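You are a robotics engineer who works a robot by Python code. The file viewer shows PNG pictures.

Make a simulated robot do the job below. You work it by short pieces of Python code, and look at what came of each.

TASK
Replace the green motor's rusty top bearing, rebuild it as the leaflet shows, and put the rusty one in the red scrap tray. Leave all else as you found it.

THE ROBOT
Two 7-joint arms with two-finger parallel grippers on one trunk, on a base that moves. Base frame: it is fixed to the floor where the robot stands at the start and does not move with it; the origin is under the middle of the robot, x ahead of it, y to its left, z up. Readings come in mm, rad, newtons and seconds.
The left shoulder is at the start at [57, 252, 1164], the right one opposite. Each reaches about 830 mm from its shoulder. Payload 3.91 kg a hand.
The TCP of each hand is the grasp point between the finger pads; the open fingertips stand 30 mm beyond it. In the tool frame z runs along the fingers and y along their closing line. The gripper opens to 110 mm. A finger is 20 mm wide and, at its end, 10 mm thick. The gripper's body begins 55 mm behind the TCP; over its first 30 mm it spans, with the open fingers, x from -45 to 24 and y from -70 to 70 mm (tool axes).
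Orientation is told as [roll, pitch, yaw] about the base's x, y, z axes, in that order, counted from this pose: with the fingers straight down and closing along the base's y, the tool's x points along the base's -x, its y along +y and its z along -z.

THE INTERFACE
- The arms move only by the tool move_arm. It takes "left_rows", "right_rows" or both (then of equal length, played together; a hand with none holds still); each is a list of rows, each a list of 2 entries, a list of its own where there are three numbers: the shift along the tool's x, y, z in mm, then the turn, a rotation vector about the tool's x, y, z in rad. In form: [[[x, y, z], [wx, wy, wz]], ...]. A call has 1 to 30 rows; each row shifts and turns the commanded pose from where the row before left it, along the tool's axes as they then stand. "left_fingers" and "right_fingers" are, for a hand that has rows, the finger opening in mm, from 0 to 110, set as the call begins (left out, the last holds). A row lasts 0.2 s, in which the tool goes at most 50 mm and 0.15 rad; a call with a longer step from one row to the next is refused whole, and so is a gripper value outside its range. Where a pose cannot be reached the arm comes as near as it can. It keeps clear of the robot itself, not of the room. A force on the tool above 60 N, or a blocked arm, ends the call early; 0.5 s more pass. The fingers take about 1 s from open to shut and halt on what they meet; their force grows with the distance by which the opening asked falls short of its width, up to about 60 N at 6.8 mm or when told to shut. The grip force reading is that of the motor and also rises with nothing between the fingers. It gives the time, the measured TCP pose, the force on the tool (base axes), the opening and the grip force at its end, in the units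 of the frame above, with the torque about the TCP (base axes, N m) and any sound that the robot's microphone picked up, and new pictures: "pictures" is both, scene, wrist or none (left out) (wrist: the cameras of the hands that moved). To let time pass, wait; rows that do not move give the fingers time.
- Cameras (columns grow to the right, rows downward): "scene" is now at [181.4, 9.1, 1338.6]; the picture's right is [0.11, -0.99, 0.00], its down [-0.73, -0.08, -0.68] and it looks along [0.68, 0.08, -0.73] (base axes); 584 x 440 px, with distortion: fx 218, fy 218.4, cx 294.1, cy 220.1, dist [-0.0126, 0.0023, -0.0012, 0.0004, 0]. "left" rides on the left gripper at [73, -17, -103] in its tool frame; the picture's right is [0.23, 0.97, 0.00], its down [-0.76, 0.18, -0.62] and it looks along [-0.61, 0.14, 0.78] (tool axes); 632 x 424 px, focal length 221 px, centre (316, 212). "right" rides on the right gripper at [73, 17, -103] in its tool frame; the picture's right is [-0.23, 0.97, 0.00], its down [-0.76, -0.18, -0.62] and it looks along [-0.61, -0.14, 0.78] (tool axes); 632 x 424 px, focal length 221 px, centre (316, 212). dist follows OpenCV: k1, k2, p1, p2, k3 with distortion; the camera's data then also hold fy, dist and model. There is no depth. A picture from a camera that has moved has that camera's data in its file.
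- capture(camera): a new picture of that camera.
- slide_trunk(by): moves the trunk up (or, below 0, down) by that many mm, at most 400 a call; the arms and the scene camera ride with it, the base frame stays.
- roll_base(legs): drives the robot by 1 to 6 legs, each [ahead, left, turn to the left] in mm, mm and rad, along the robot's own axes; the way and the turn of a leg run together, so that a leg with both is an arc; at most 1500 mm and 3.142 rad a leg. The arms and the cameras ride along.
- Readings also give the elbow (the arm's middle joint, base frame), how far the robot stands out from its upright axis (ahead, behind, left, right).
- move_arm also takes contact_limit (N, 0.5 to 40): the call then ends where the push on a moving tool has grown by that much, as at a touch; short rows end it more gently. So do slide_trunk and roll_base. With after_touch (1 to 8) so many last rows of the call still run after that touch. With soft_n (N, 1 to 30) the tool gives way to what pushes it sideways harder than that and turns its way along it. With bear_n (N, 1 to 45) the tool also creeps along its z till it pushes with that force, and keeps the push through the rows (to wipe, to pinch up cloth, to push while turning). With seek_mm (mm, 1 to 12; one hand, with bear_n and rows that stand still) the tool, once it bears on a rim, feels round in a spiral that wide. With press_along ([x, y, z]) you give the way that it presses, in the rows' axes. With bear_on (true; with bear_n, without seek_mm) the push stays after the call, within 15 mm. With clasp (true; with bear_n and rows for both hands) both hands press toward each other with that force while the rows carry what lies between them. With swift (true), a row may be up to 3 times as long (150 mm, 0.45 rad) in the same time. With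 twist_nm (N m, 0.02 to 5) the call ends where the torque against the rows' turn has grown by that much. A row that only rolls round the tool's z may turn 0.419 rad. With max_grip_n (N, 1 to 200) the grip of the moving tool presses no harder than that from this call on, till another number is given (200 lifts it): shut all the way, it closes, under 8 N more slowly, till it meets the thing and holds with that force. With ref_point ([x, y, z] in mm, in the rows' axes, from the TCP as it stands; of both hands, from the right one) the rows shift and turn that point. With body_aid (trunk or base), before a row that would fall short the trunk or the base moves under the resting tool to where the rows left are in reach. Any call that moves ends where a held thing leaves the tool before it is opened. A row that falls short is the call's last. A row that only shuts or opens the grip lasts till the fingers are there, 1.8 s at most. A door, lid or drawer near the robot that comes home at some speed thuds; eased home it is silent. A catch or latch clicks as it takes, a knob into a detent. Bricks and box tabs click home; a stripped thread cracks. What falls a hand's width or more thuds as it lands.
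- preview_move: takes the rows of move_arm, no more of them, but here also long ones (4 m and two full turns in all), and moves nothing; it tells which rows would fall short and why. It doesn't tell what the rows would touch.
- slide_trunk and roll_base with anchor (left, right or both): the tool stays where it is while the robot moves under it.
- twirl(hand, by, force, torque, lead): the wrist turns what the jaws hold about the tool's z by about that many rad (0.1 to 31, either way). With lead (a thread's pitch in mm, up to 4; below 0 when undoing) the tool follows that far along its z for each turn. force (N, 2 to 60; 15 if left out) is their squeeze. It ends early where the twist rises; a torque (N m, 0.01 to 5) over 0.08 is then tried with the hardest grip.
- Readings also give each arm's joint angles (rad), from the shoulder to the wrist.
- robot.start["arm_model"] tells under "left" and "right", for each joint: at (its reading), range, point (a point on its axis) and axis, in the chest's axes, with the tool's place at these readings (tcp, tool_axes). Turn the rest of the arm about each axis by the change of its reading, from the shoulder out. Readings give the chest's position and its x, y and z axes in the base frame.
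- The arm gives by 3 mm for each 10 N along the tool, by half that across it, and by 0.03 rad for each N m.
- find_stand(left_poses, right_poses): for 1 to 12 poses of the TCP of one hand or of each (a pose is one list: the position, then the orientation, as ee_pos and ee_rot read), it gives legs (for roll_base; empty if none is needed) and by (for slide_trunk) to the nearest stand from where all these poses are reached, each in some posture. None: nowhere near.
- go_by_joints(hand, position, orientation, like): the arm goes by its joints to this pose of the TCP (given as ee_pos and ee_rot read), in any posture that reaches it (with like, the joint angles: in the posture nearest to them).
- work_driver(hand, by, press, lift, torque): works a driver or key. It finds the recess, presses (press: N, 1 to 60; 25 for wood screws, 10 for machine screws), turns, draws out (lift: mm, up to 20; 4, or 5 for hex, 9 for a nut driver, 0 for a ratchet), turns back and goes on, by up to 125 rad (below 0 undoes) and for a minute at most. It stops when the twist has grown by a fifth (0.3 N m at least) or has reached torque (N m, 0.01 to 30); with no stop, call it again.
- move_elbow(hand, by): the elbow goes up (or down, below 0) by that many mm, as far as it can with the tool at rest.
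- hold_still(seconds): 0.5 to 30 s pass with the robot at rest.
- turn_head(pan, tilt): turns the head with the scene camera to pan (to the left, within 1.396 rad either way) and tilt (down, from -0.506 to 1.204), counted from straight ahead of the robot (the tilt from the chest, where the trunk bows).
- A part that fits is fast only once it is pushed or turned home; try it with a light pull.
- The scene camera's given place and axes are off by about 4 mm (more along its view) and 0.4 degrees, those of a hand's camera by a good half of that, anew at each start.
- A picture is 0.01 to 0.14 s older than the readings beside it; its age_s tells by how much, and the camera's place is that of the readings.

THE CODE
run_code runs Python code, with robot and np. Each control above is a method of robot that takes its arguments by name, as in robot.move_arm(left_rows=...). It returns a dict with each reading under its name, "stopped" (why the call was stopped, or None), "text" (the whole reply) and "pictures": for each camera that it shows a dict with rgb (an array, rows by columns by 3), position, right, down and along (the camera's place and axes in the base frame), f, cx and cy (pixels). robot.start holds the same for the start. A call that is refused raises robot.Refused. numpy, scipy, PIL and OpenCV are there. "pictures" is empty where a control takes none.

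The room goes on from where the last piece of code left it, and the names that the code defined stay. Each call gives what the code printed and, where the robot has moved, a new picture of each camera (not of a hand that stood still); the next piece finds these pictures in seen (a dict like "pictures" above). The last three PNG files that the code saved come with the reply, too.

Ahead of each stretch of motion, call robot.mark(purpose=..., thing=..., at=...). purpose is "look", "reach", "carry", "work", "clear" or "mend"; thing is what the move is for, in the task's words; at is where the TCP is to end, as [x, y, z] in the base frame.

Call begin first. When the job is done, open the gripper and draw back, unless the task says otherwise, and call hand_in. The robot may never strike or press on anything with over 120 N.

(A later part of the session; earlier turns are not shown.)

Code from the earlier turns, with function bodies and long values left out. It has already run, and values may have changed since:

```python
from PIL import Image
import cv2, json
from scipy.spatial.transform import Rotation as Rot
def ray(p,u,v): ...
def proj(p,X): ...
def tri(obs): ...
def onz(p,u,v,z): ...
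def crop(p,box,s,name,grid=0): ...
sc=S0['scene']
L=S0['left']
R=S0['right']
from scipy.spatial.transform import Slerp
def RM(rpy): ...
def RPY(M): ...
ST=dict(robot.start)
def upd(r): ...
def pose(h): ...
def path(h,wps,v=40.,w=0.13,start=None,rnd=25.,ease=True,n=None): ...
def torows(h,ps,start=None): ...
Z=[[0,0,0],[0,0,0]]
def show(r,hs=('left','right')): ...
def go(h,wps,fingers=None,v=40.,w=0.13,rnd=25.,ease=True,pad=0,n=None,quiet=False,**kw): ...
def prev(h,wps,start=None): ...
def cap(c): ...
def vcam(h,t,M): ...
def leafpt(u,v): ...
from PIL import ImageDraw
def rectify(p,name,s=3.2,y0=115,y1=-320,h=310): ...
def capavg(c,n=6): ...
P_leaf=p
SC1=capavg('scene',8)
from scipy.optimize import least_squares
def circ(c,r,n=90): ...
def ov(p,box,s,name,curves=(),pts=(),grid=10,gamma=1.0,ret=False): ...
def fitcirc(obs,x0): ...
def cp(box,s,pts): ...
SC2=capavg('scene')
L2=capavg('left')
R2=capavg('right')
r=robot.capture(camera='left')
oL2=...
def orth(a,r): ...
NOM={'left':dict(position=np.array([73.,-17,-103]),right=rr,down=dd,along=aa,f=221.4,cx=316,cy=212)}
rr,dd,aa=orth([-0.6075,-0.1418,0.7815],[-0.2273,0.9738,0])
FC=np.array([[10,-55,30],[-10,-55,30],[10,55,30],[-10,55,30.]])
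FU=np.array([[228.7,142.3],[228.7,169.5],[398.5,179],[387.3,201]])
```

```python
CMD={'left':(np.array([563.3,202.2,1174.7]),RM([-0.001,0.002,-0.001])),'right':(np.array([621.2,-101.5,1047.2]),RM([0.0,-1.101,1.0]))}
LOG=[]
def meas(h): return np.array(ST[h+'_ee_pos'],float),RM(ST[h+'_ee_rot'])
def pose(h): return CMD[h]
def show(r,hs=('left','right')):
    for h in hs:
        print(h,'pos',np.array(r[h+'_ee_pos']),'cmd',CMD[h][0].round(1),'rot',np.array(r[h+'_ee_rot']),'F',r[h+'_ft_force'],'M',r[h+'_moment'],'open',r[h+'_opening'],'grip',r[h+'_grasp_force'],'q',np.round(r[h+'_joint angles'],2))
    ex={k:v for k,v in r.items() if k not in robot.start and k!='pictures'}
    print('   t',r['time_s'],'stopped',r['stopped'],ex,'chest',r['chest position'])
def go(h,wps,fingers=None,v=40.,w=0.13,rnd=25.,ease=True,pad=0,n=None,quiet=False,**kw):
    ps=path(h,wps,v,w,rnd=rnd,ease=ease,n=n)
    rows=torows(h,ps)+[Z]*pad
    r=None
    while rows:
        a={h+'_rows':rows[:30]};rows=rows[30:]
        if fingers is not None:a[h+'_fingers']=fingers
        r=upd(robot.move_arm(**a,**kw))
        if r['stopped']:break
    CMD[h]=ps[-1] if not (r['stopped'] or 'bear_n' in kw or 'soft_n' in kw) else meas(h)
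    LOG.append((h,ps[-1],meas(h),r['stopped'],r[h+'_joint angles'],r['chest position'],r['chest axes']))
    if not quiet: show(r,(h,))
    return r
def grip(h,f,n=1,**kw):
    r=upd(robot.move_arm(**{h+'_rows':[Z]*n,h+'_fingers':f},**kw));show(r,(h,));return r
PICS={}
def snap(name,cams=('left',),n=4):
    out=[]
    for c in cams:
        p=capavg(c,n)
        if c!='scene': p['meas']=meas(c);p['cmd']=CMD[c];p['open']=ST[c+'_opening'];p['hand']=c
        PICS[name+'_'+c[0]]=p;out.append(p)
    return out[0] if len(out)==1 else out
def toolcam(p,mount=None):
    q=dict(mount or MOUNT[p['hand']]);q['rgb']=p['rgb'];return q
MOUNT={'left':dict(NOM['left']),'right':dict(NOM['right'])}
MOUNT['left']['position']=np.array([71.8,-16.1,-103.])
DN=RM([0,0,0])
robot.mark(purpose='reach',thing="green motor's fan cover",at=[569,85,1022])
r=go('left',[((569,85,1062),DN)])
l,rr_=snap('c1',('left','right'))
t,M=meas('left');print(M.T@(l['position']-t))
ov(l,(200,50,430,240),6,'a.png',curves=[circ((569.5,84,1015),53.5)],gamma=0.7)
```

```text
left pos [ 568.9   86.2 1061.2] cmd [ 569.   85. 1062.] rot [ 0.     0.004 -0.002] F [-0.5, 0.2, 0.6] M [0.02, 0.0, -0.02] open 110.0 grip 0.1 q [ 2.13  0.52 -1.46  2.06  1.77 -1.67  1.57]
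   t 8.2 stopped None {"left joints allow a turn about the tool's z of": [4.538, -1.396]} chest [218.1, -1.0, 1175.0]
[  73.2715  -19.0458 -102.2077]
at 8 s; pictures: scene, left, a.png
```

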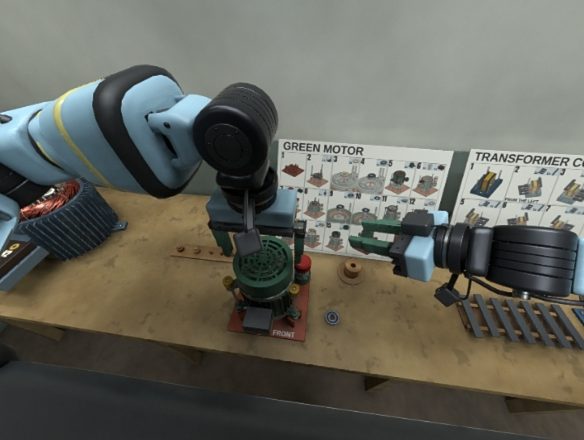

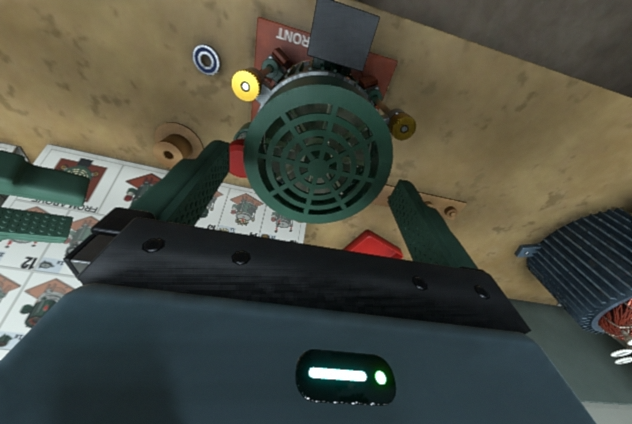

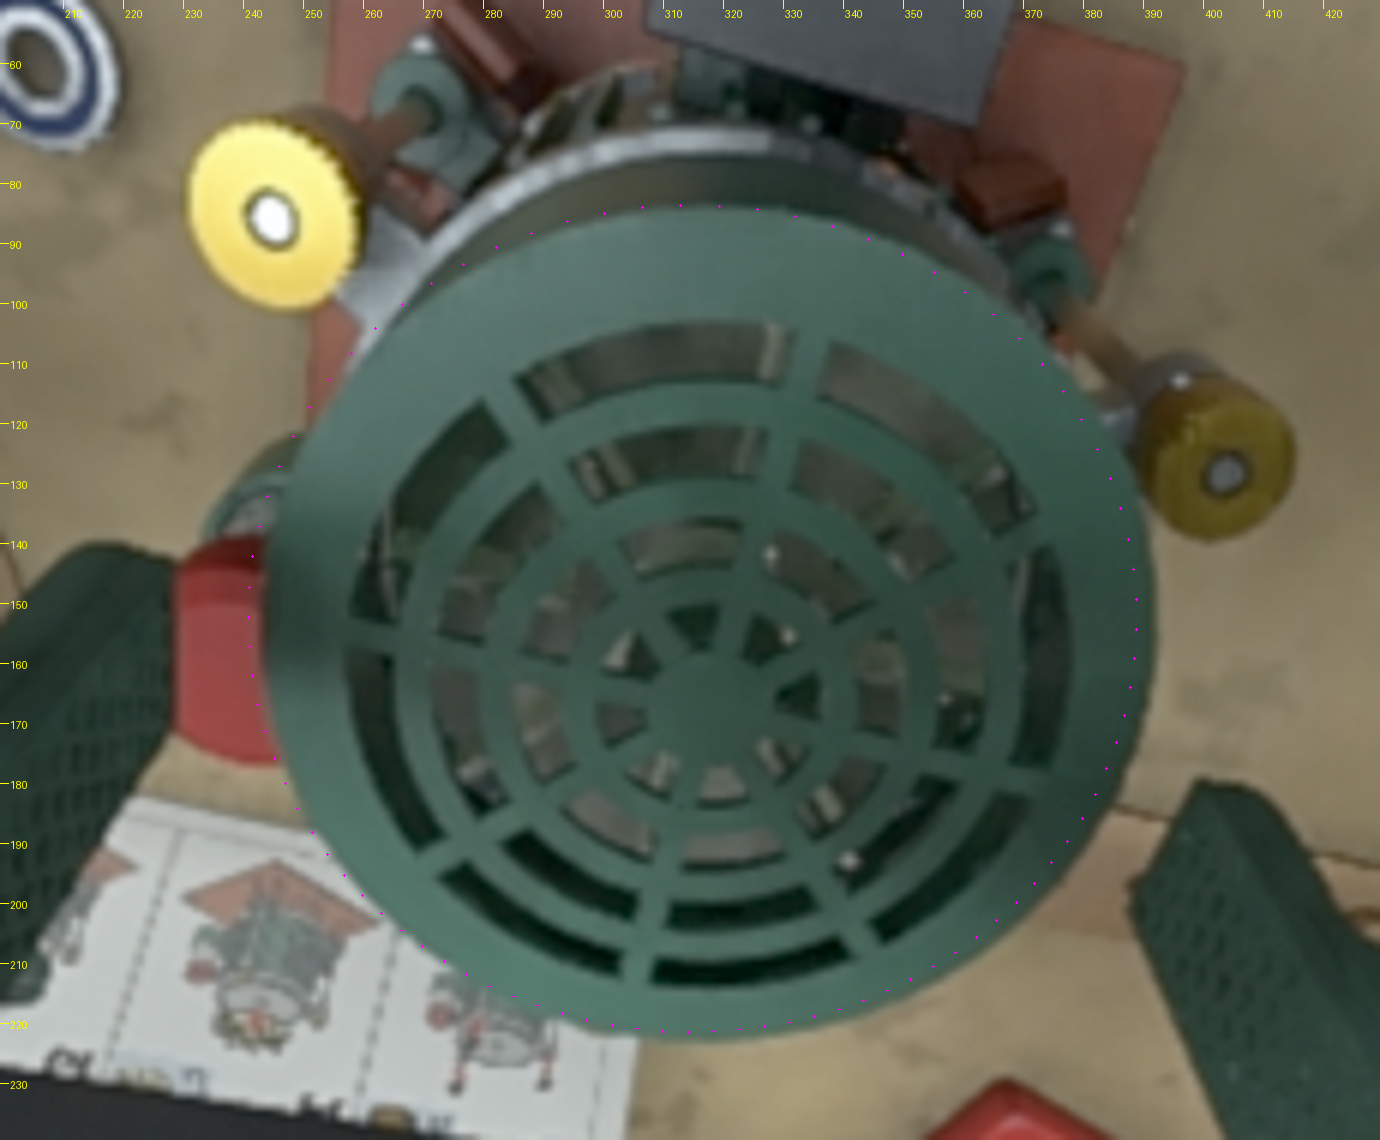

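```python
def fitc(cam,uv,z):
    X=np.array([onz(cam,u,v,z) for u,v in uv]);c=X.mean(0)
    s=least_squares(lambda x:np.hypot(X[:,0]-x[0],X[:,1]-x[1])-x[2],[c[0],c[1],np.hypot(*(X[0]-c)[:2])]);return s.x.round(2),round(float(s.fun.std()),2)
oc=cp((200,50),6,[(263,610),(280,490),(350,372),(470,270),(600,218),(720,206),(850,226),(980,290),(1090,400),(1145,520),(1157,630),(1120,790),(1030,910),(890,1000),(720,1040),(560,1018),(410,935),(305,800)])
tc=toolcam(l)
for z in (44,46,48): print(z,fitc(tc,oc,z),onz(tc,317.8,167,z))
for z in (72,74,76): print(z,onz(tc,244.8,85.6,z),onz(tc,403.8,128.2,z))
print(tri([(L2,209.3,99.2),(l,317.8,167)]))
print('B',tri([(L2,156.8,42.4),(l,244.8,85.6),(R2,511.3,65.8)]))
print('A',tri([(L2,273.8,75.5),(l,403.8,128.2),(L,261,202.5)]))
ov(rr_,(360,0,560,200),6,'b.png',curves=[circ((569,86,1015),53.5)],gamma=0.6)
```

```text
44 (array([-1.64,  2.19, 53.63]), 0.23) [-1.1855  2.2871 44.    ]
46 (array([-2.64,  2.44, 54.36]), 0.23) [-2.1785  2.5372 46.    ]
48 (array([-3.64,  2.69, 55.09]), 0.24) [-3.1715  2.7874 48.    ]
72 [ 33.9425 -58.0595  72.    ] [32.3661 63.132  72.    ]
74 [ 33.5098 -58.5391  74.    ] [31.9154 64.0375 74.    ]
76 [ 33.0772 -59.0186  76.    ] [31.4647 64.943  76.    ]
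(array([ 567.679 ,   85.393 , 1019.3928]), [[0.2, -0.4], [-0.3, 0.6]])
B (array([533.2359,  24.6497, 988.0012]), [[0.9, -0.5], [-1.3, -0.5], [-1.5, 1.1]])
A (array([534.9243, 145.6731, 989.0618]), [[0.3, -0.8], [-1.2, -0.3], [0.2, 0.7]])
at 8 s; pictures: b.png
```

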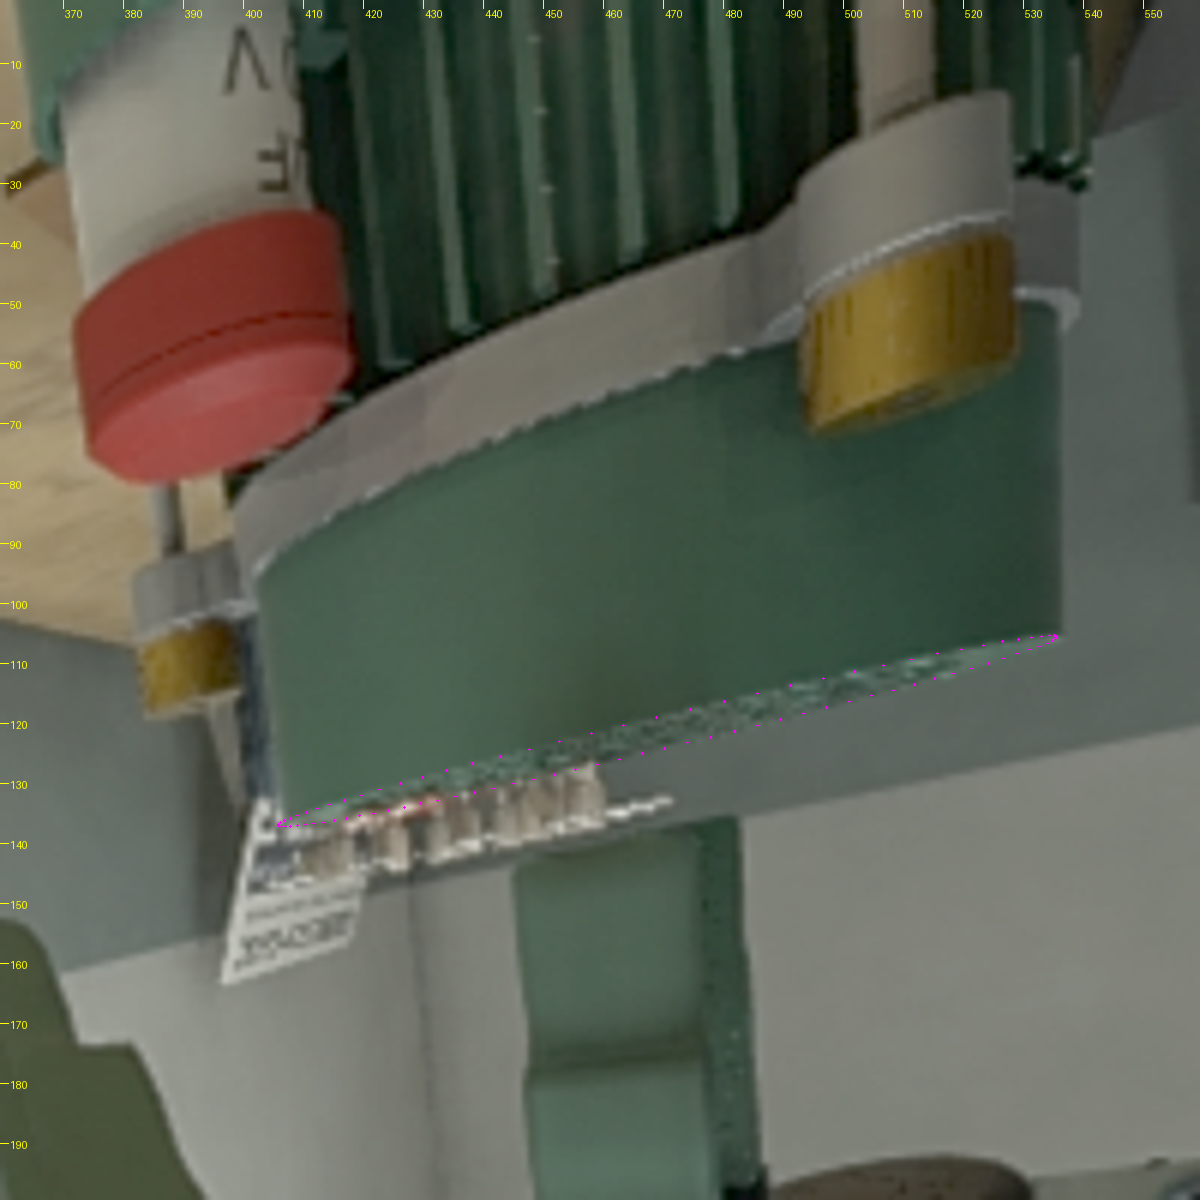

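```python
r=go('left',[((570,87.1,1052),DN),((570,87.1,1021),DN)],v=10,rnd=0,contact_limit=5)
if not r['stopped']:
    r=grip('left',0,max_grip_n=35)
    r=upd(robot.hold_still(seconds=0.5));show(r,('left',))
l,rr_=snap('c2',('left','right'))
ov(l,(180,50,450,270),5,'a.png',gamma=0.7)
```

```text
left pos [ 569.6   86.2 1022.9] cmd [ 570.    87.1 1021. ] rot [-0.001  0.002 -0.002] F [0.1, 1.9, 0.6] M [0.03, 0.02, -0.01] open 110.0 grip 0.0 q [ 2.09  0.53 -1.52  2.09  1.69 -1.61  1.56]
   t 10.4 stopped None {"left joints allow a turn about the tool's z of": [4.538, -1.396]} chest [218.1, 0.5, 1173.8]
left pos [ 570.5   88.2 1022.5] cmd [ 570.    87.1 1021. ] rot [ 0.002  0.001 -0.001] F [-0.1, 3.3, 0.3] M [-0.06, -0.01, -0.02] open 107.2 grip 35.1 q [ 2.09  0.53 -1.52  2.09  1.69 -1.61  1.56]
   t 11.1 stopped None {'left_mean force': [-0.15, 1.71, 0.29], 'right_mean force': [0.11, 0.21, -0.02], "left joints allow a turn about the tool's z of": [4.538, -1.396]} chest [218.1, 0.8, 1173.7]
left pos [ 570.5   88.2 1022.5] cmd [ 570.    87.1 1021. ] rot [ 0.002  0.001 -0.001] F [0.0, 2.2, -0.2] M [-0.03, 0.03, 0.0] open 107.2 grip 34.5 q [ 2.09  0.53 -1.52  2.09  1.69 -1.61  1.56]
   t 11.6 stopped None {'left_mean force': [-0.37, 3.22, 0.33], 'right_mean force': [0.12, 0.02, 0.26]} chest [218.1, 0.8, 1173.7]
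at 12 s; pictures: scene, left, a.png
```

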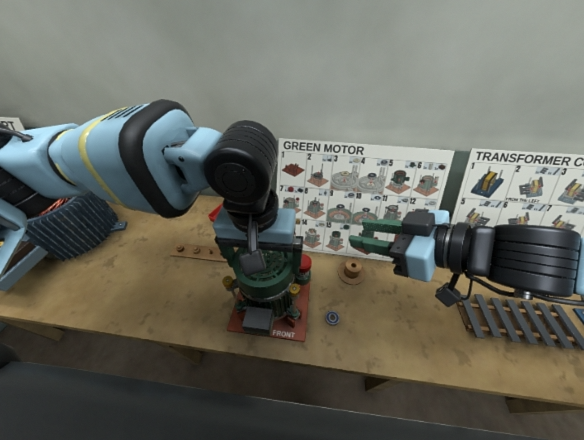

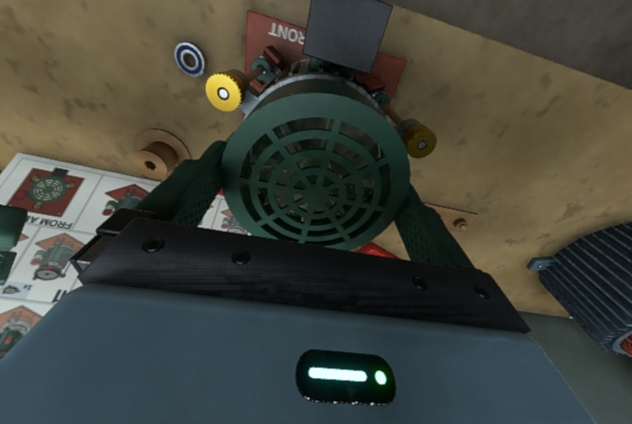

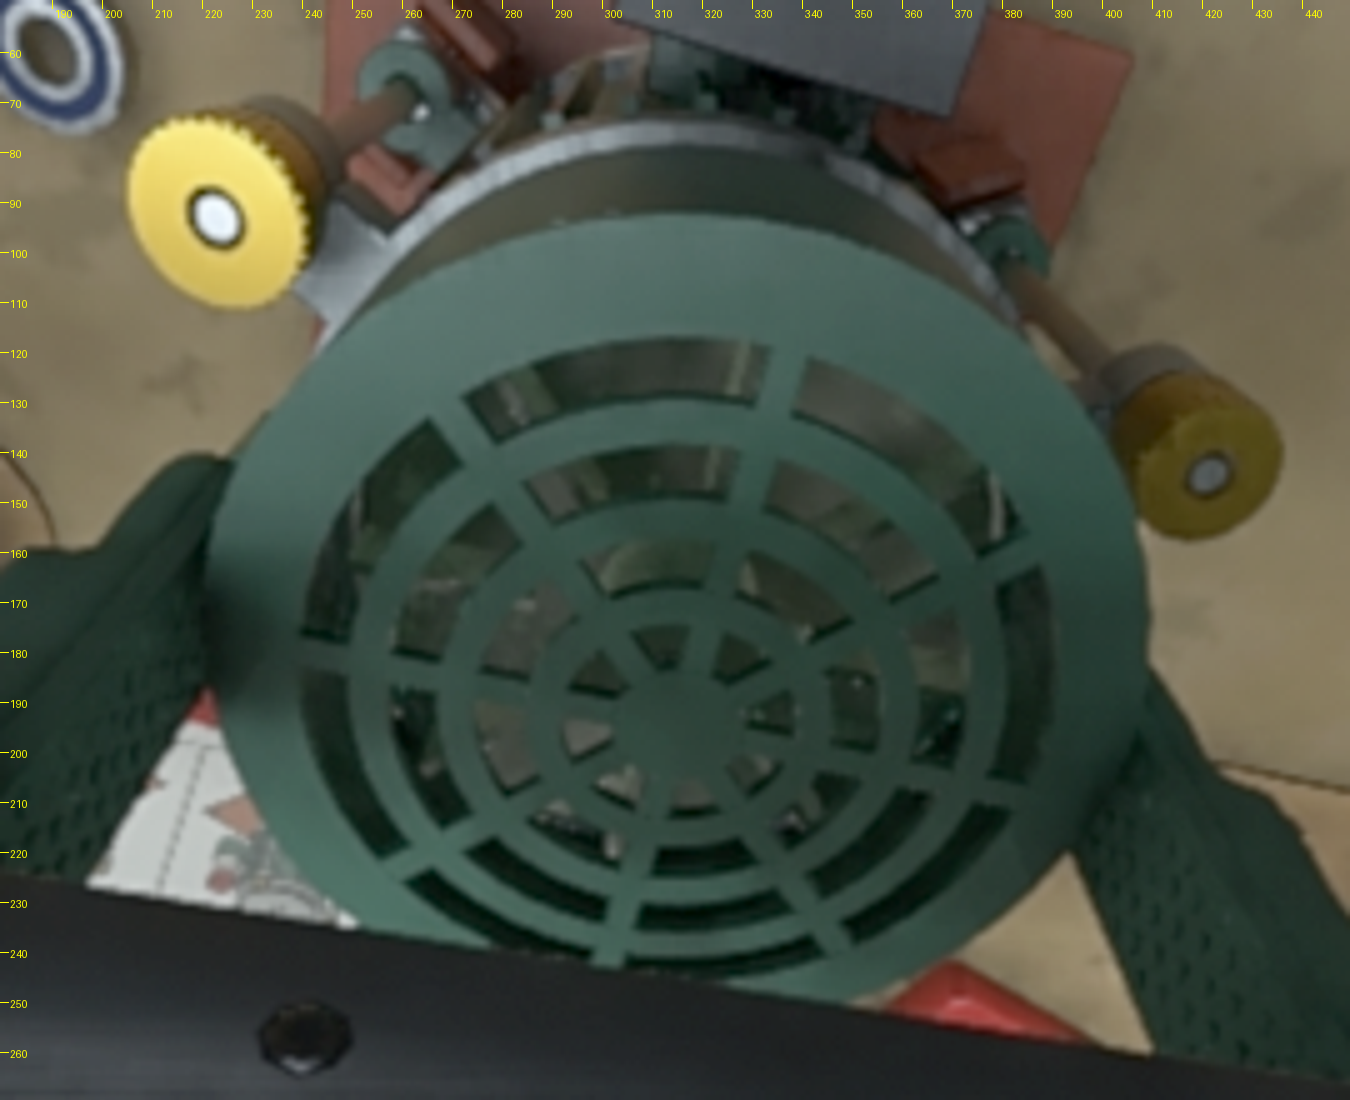

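```python
COVER_ON=np.array([570,87.5,1021.])
robot.mark(purpose='work',thing="green motor's fan cover",at=[570,87.5,1076])
r=go('left',[((570,87.5,1036),DN)],v=4,contact_limit=30,max_grip_n=50)
l,rr_=snap('c3',('left','right'))
ov(rr_,(360,0,560,200),6,'b.png',gamma=0.6)
```

```text
left pos [ 570.2   87.1 1037. ] cmd [ 570.    87.5 1036. ] rot [ 0.002  0.001 -0.003] F [-0.4, -0.5, -0.9] M [0.0, 0.01, 0.0] open 107.1 grip 47.2 q [ 2.11  0.52 -1.5   2.08  1.73 -1.64  1.56]
   t 13.2 stopped None {"left joints allow a turn about the tool's z of": [4.538, -1.396], 'heard': 'pop'} chest [218.2, 0.5, 1173.7]
at 13 s; pictures: scene, left, b.png
```

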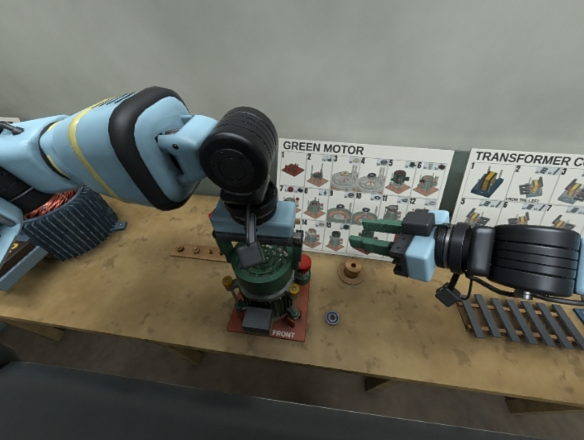

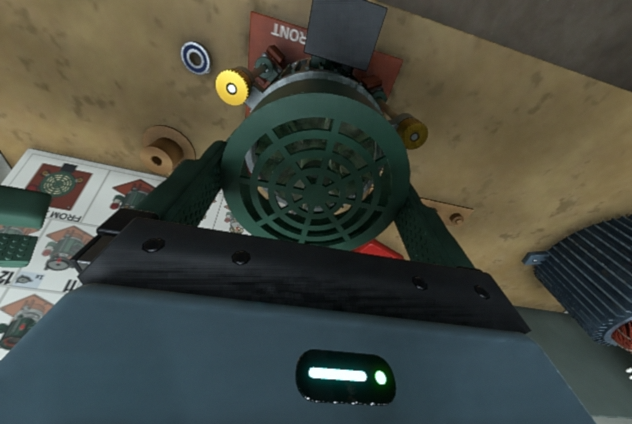

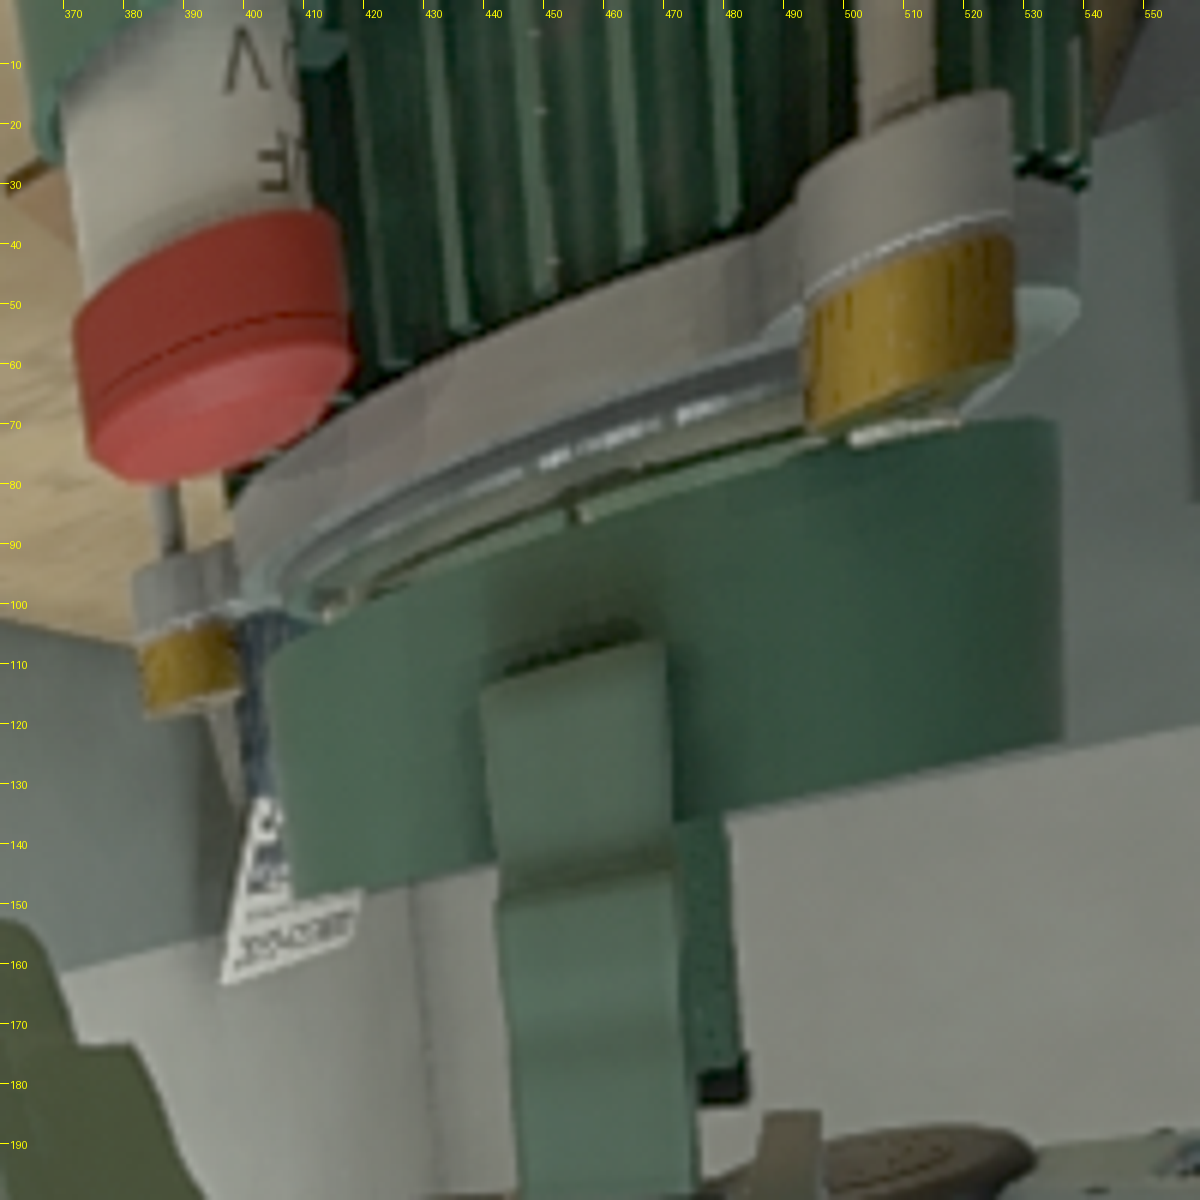

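```python
print('foot',tri([(L2,454.5,213),(SC2,120,226)]))
for u,v in [(550,186),(594,125),(460,215),(520,172)]:
    print([onz(L2,u,v,z).round() for z in (822,880,930)])
print([onz(SC2,u,v,822).round() for u,v in [(0,318),(150,345),(300,365)]])
for n,uv in dict(p1=(311.5,156.5),p2=(325.5,160),p3=(339.5,163),p4=(358,167.5),p5=(379,172)).items(): print(n,onz(L2,*uv,828).round(1))
Image.fromarray(SC2['rgb'][150:380,0:300]).resize((1200,920),Image.BICUBIC).save('a.png')
```

```text
foot (array([796.5004, 675.5152, 766.9559]), [[0.6, -0.3], [0.6, -0.2]])
[array([639., 794., 822.]), array([620., 717., 880.]), array([604., 650., 930.])]
[array([502., 757., 822.]), array([500., 684., 880.]), array([499., 621., 930.])]
[array([768., 640., 822.]), array([732., 582., 880.]), array([702., 532., 930.])]
[array([624., 695., 822.]), array([607., 630., 880.]), array([592., 574., 930.])]
[array([456., 706., 822.]), array([446., 328., 822.]), array([448.,   7., 822.])]
p1 [692.4 219.9 828. ]
p2 [693.4 251.5 828. ]
p3 [693.3 283.3 828. ]
p4 [694.5 326.8 828. ]
p5 [694.3 377.  828. ]
at 13 s; pictures: a.png
```

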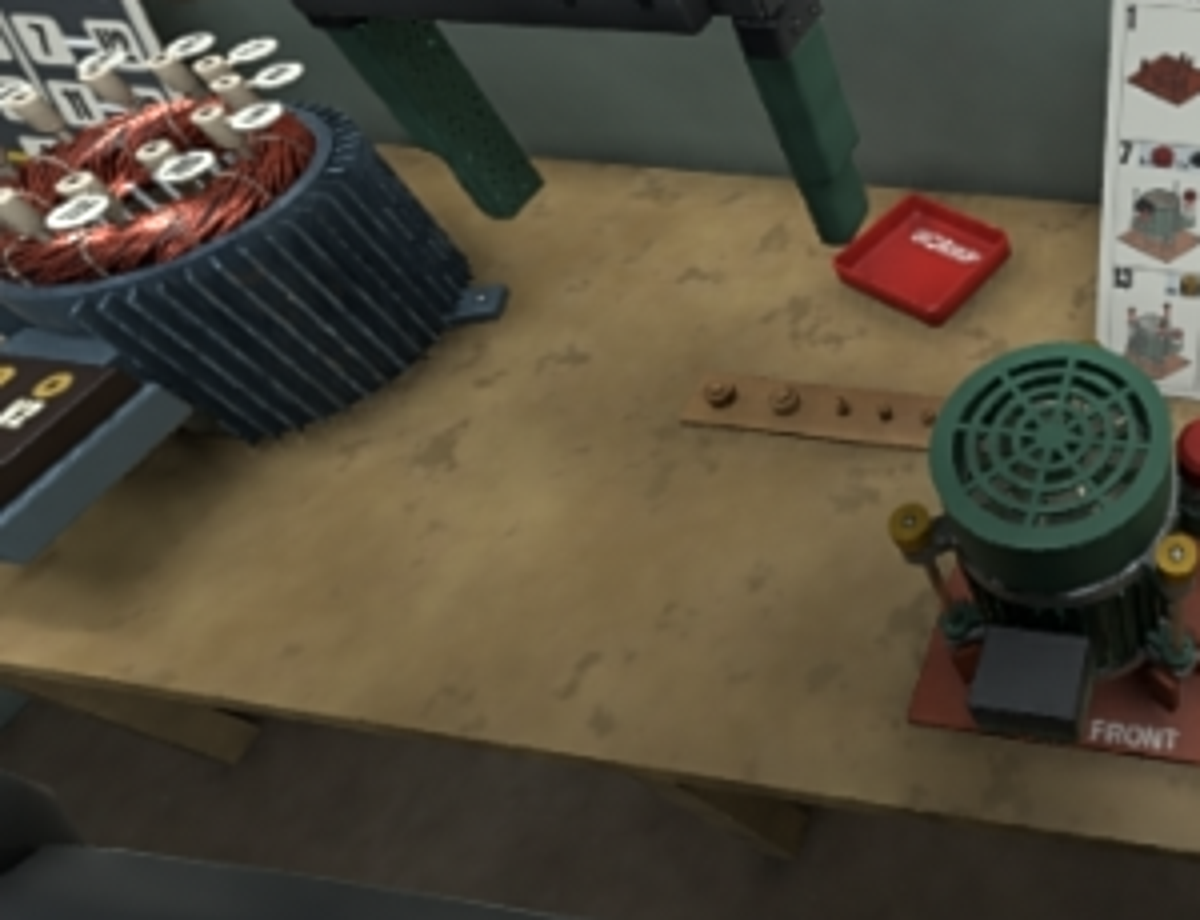

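```python
robot.mark(purpose='carry',thing="green motor's fan cover",at=[540,470,870])
r=go('left',[((570,87.5,1085),DN),((556,260,1085),DN),((540,470,960),DN),((540,470,882),DN)],v=42,rnd=22)
r=go('left',[((540,470,862),DN)],v=3,contact_limit=3,ease=False)
l=snap('c4')
```

```text
left pos [540.7 469.6 880.3] cmd [540. 470. 882.] rot [ 0.002  0.001 -0.001] F [0.9, 0.7, -1.0] M [-0.01, -0.03, 0.03] open 107.1 grip 46.9 q [ 1.68  1.57 -1.56  2.05  1.43 -1.31  0.5 ]
   t 16.5 stopped None {"left joints allow a turn about the tool's z of": [3.491, -2.443]} chest [218.7, -0.3, 1173.2]
left pos [541.3 469.6 868.6] cmd [541.3 469.6 868.6] rot [ 0.002  0.001 -0.001] F [-0.4, 1.1, -0.1] M [0.04, 0.0, 0.01] open 107.1 grip 47.2 q [ 1.65  1.55 -1.57  2.03  1.41 -1.27  0.5 ]
   t 18.3 stopped stopped in row 7 (left hand): the force on the tool changed by as much as was asked; the commanded pose now lies on the row's line, as far along as the tool got {"left joints allow a turn about the tool's z of": [3.491, -2.443], 'stopped in row 7 (left hand)': "the force on the tool changed by as much as was asked; the commanded pose now lies on the row's line, as far along as the tool got"} chest [218.7, -0.5, 1173.2]
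at 18 s; pictures: scene, left
```

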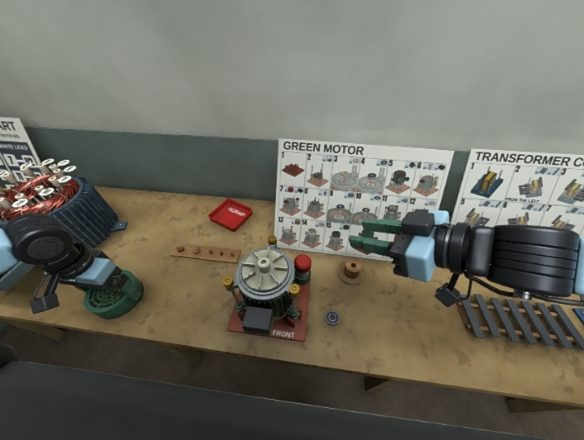

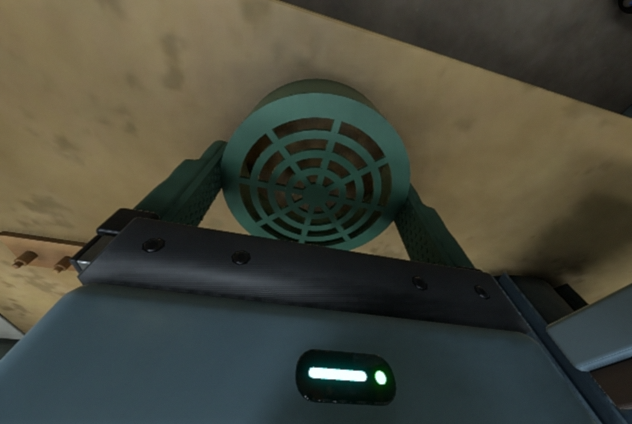

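```python
def online(ps,start,x):
    P=[start]+ps;best=None
    for (a,A),(b,B) in zip(P[:-1],P[1:]):
        d=b-a;t=np.clip((x-a)@d/max(d@d,1e-9),0,1);q=a+t*d;e=np.linalg.norm(q-x)
        if best is None or e<best[0]: best=(e,q,Slerp([0,1],Rot.from_matrix([A,B]))([t]).as_matrix()[0])
    return best[1],best[2]
def go(h,wps,fingers=None,v=40.,w=0.13,rnd=25.,ease=True,pad=0,n=None,quiet=False,**kw):
    st=CMD[h];ps=path(h,wps,v,w,rnd=rnd,ease=ease,n=n)
    rows=torows(h,ps)+[Z]*pad
    r=None
    while rows:
        a={h+'_rows':rows[:30]};rows=rows[30:]
        if fingers is not None:a[h+'_fingers']=fingers
        r=upd(robot.move_arm(**a,**kw))
        if r['stopped']:break
    if 'bear_n' in kw or 'soft_n' in kw: CMD[h]=meas(h)
    elif r['stopped']: CMD[h]=online(ps,st,meas(h)[0]) if "row's line" in r['stopped'] else meas(h)
    else: CMD[h]=ps[-1]
    LOG.append((h,CMD[h],meas(h),r['stopped'],r[h+'_joint angles'],r['chest position'],r['chest axes']))
    if not quiet: show(r,(h,))
    return r
def show(r,hs=('left','right')):
    for h in hs:
        print(h,'pos',np.array(r[h+'_ee_pos']),'cmd',CMD[h][0].round(1),'rot',np.array(r[h+'_ee_rot']),'F',r[h+'_ft_force'],'M',r[h+'_moment'],'open',r[h+'_opening'],'grip',r[h+'_grasp_force'],'q',np.round(r[h+'_joint angles'],2))
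    ex={k:v for k,v in r.items() if k not in robot.start and k!='pictures' and not k.startswith('stopped in') and 'allow a turn' not in k}
    print('   t',r['time_s'],'stopped',r['stopped'],ex)
CMD['left']=(np.array([540,470,869.2]),DN)
COVER_OFF=CMD['left'][0].copy()
s_,rr_=snap('f0',('scene','right'),6)
ov(s_,(215,225,325,325),11,'a.png')
ov(rr_,(360,0,560,150),7,'b.png',gamma=0.6)
```

```text
at 18 s; pictures: a.png, b.png
```

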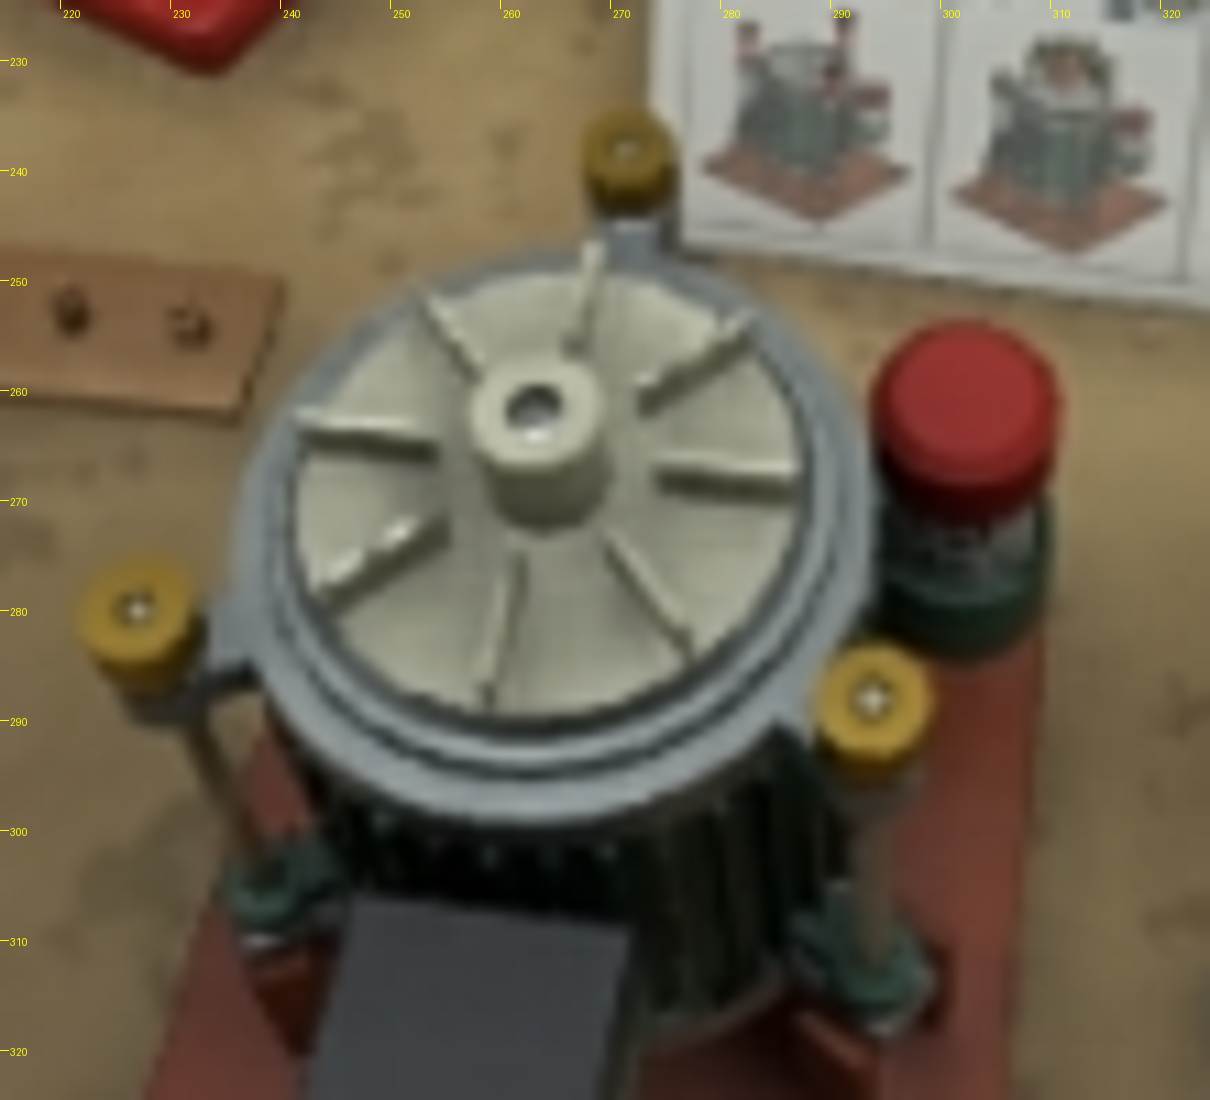

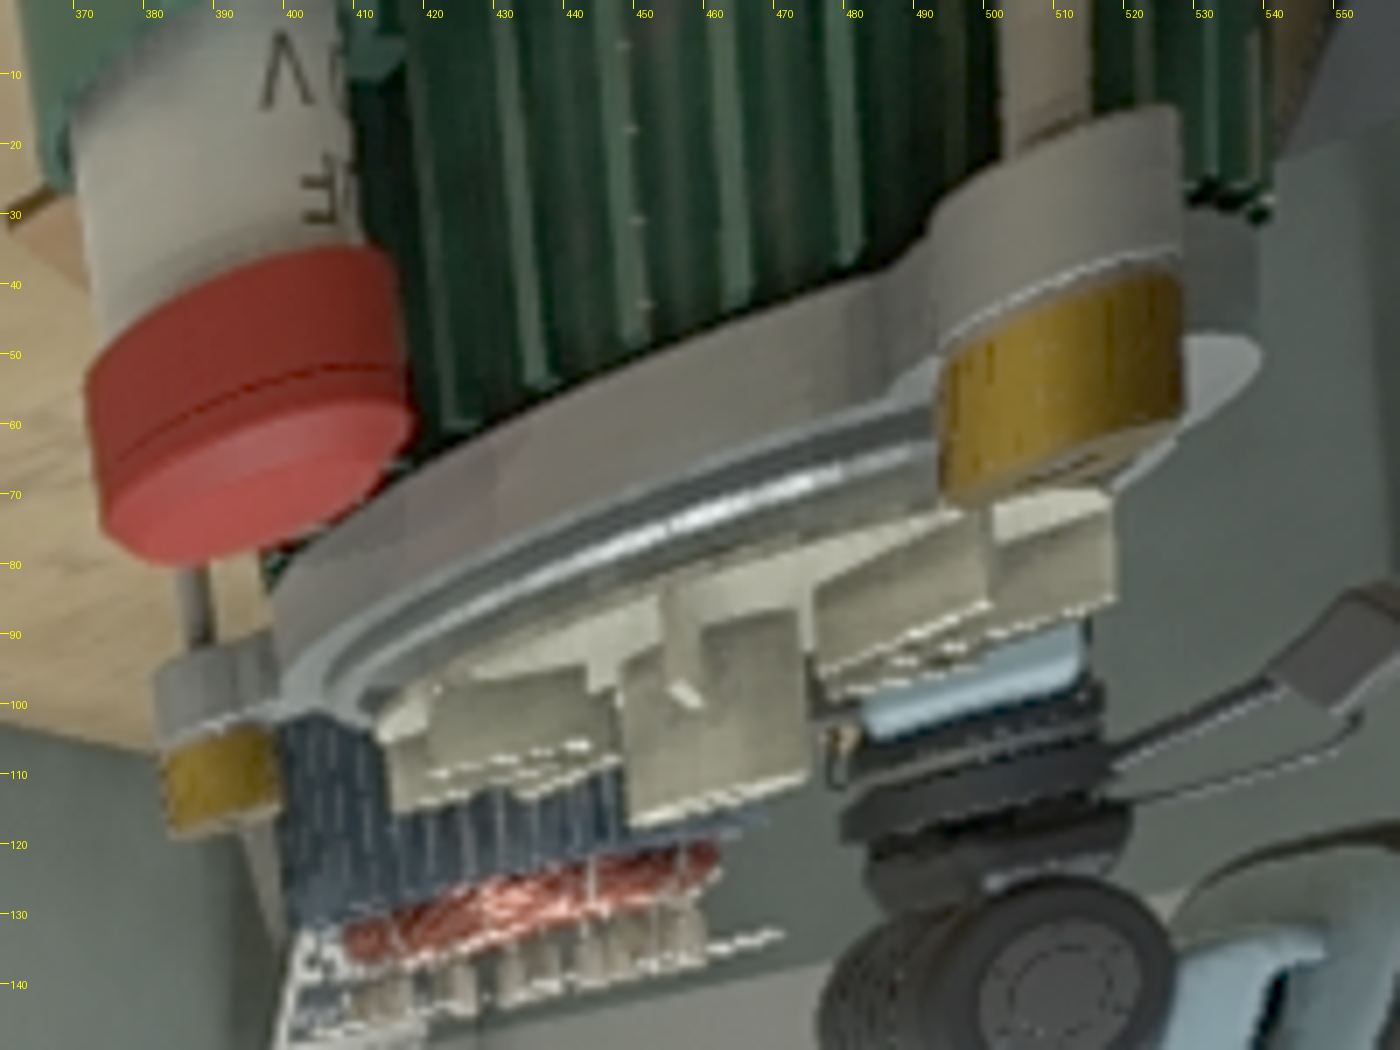

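```python
def side(p,c,name,half=60,z0=955,z1=1035,s=12,gamma=0.6,ret=False):
    """view rectified on the vertical plane through c that faces the camera"""
    c=np.array(c[:2],float);n=c-p['position'][:2];n/=np.linalg.norm(n);e=np.array([n[1],-n[0]])
    a=np.arange(-half,half,1/s);zs=np.arange(z1,z0,-1/s);A,Zz=np.meshgrid(a,zs)
    X=np.stack([c[0]+A*e[0],c[1]+A*e[1],Zz],-1)
    uv=proj(p,X.reshape(-1,3)).reshape(*A.shape,2).astype(np.float32)
    im=cv2.remap((255*(p['rgb']/255.)**gamma).astype(np.uint8),uv[...,0],uv[...,1],cv2.INTER_CUBIC);im=Image.fromarray(im);d=ImageDraw.Draw(im)
    for z in range(int(np.ceil(z0/5)*5),int(z1),5):
        y=(z1-z)*s;d.line([0,y,12,y],fill=(255,255,0));d.text((14,y-5),str(z),fill=(255,255,0));d.line([half*s-3,y,half*s+3,y],fill=(255,0,255))
    for x in range(-(int(half)//10)*10,int(half),10):
        d.line([(x+half)*s,0,(x+half)*s,12],fill=(255,255,0));d.text(((x+half)*s+2,12),str(x),fill=(255,255,0))
    if ret: return im
    im.save(name)
def top(p,c,z,name,half=30,s=16,gamma=0.7,circles=(),ret=False):
    """view rectified on the level plane z; up is +x, left is +y"""
    a=np.arange(half,-half,-1/s);Y,X_=np.meshgrid(a,a)
    X=np.stack([c[0]+X_,c[1]+Y,np.full_like(Y,z)],-1)
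    uv=proj(p,X.reshape(-1,3)).reshape(*Y.shape,2).astype(np.float32)
    im=cv2.remap((255*(p['rgb']/255.)**gamma).astype(np.uint8),uv[...,0],uv[...,1],cv2.INTER_CUBIC);im=Image.fromarray(im);d=ImageDraw.Draw(im)
    st=5 if half<=35 else 10
    for k in range(-(int(half)//st)*st,int(half)+1,st):
        q=(half-k)*s;d.line([0,q,10,q],fill=(255,255,0));d.text((12,q-5),'%g'%(c[0]+k),fill=(255,255,0));d.line([q,0,q,10],fill=(255,255,0));d.text((q+2,10),'%g'%(c[1]+k),fill=(255,255,0))
    m=half*s;d.line([m-6,m,m+6,m],fill=(255,0,255));d.line([m,m-6,m,m+6],fill=(255,0,255))
    for rad in circles:
        for t in np.linspace(0,2*np.pi,int(24+rad*3)): d.ellipse([m+rad*s*np.cos(t)-1,m+rad*s*np.sin(t)-1,m+rad*s*np.cos(t)+1,m+rad*s*np.sin(t)+1],fill=(255,0,255))
    if ret: return im
    im.save(name)
side(rr_,(570,86),'a.png')
print(tri([(s_,263.2,261.6),(rr_,461.5,113.5)]),tri([(s_,271.4,238.1),(rr_,391,116.5)]))
```

```text
(array([ 567.9008,   88.0455, 1003.9752]), [[0.1, -0.7], [1.1, -1.0]]) (array([637.6468,  87.0877, 985.3853]), [[0.3, -0.9], [1.2, -1.3]])
at 18 s; pictures: a.png
```

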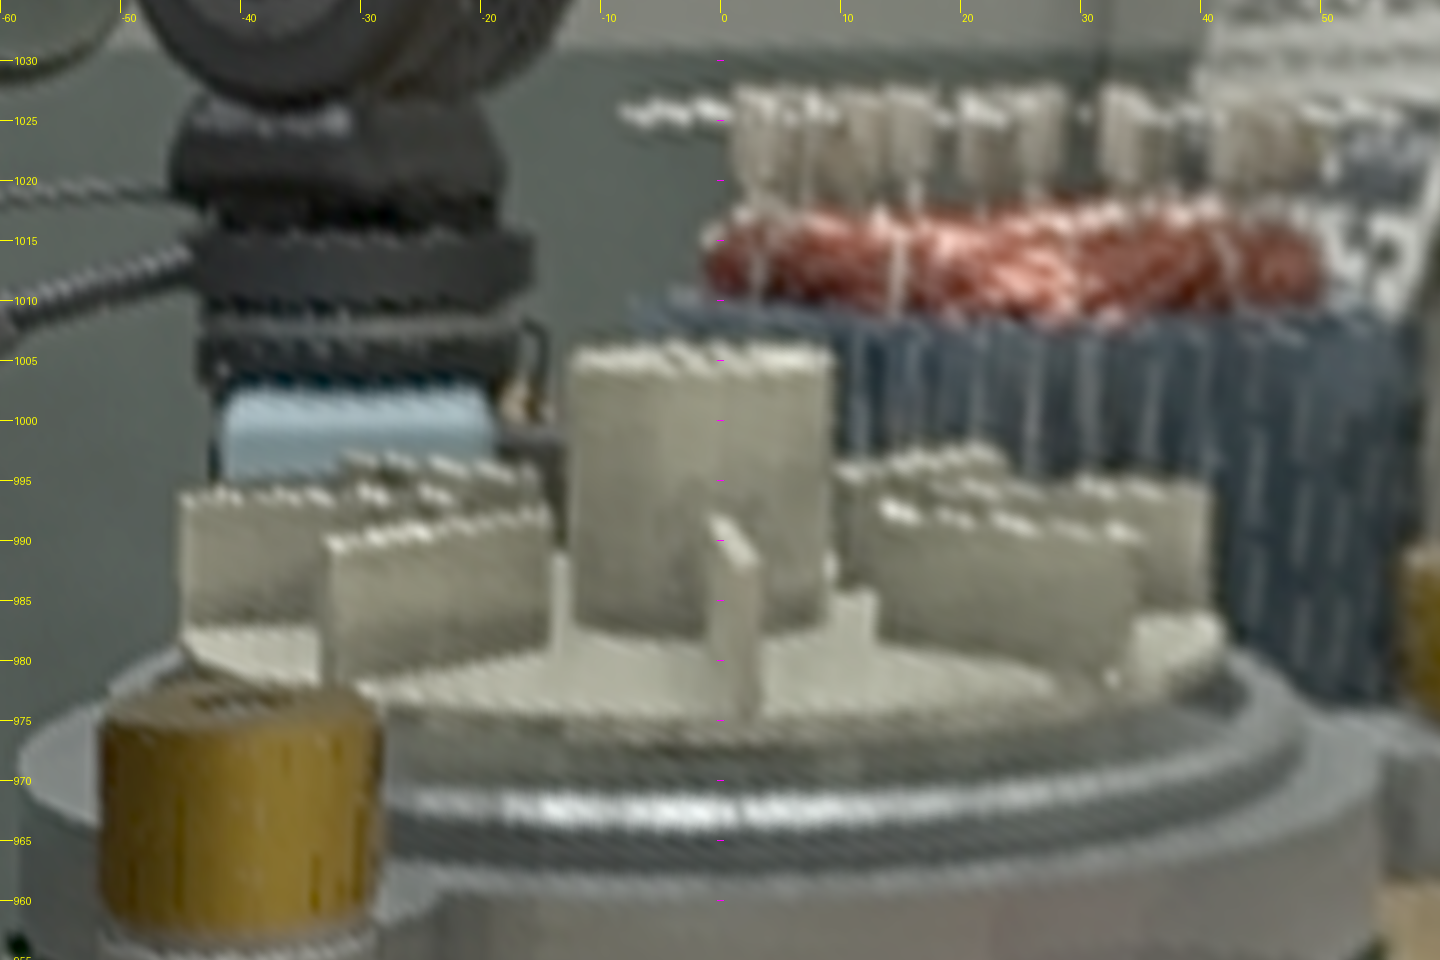

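```python
robot.mark(purpose='clear',thing="green motor's fan cover",at=[540,470,925])
r=grip('left',110)
r=go('left',[((540,470,900),DN)],v=12,ease=False,quiet=True)
robot.mark(purpose='reach',thing="green motor's fan",at=[569.5,87.5,1027])
r=go('left',[((540,470,950),DN),((552,300,1065),DN),((569.5,87.5,1075),DN),((569.5,87.5,1045),DN)],fingers=42,v=42,rnd=25)
l,rr_=snap('f1',('left','right'))
side(rr_,(570,86),'a.png')
ov(l,(240,90,400,240),8,'b.png',gamma=0.8)
```

```text
left pos [540.6 469.8 867.1] cmd [540.  470.  869.2] rot [ 0.002  0.001 -0.001] F [-0.9, 0.4, -0.1] M [-0.01, 0.03, 0.0] open 110.0 grip 0.0 q [ 1.65  1.56 -1.57  2.04  1.41 -1.27  0.5 ]
   t 18.9 stopped None {'left_mean force': [0.44, 0.15, 0.25], 'right_mean force': [-0.02, -0.26, 0.06]}
left pos [ 568.8   86.2 1046.1] cmd [ 569.5   87.5 1045. ] rot [0.005 0.    0.004] F [-1.0, -0.1, 1.3] M [0.03, 0.0, 0.03] open 42.2 grip 0.0 q [ 2.03  0.51 -1.39  2.08  1.7  -1.73  1.58]
   t 23.1 stopped None {}
at 23 s; pictures: scene, left, a.png, b.png
```

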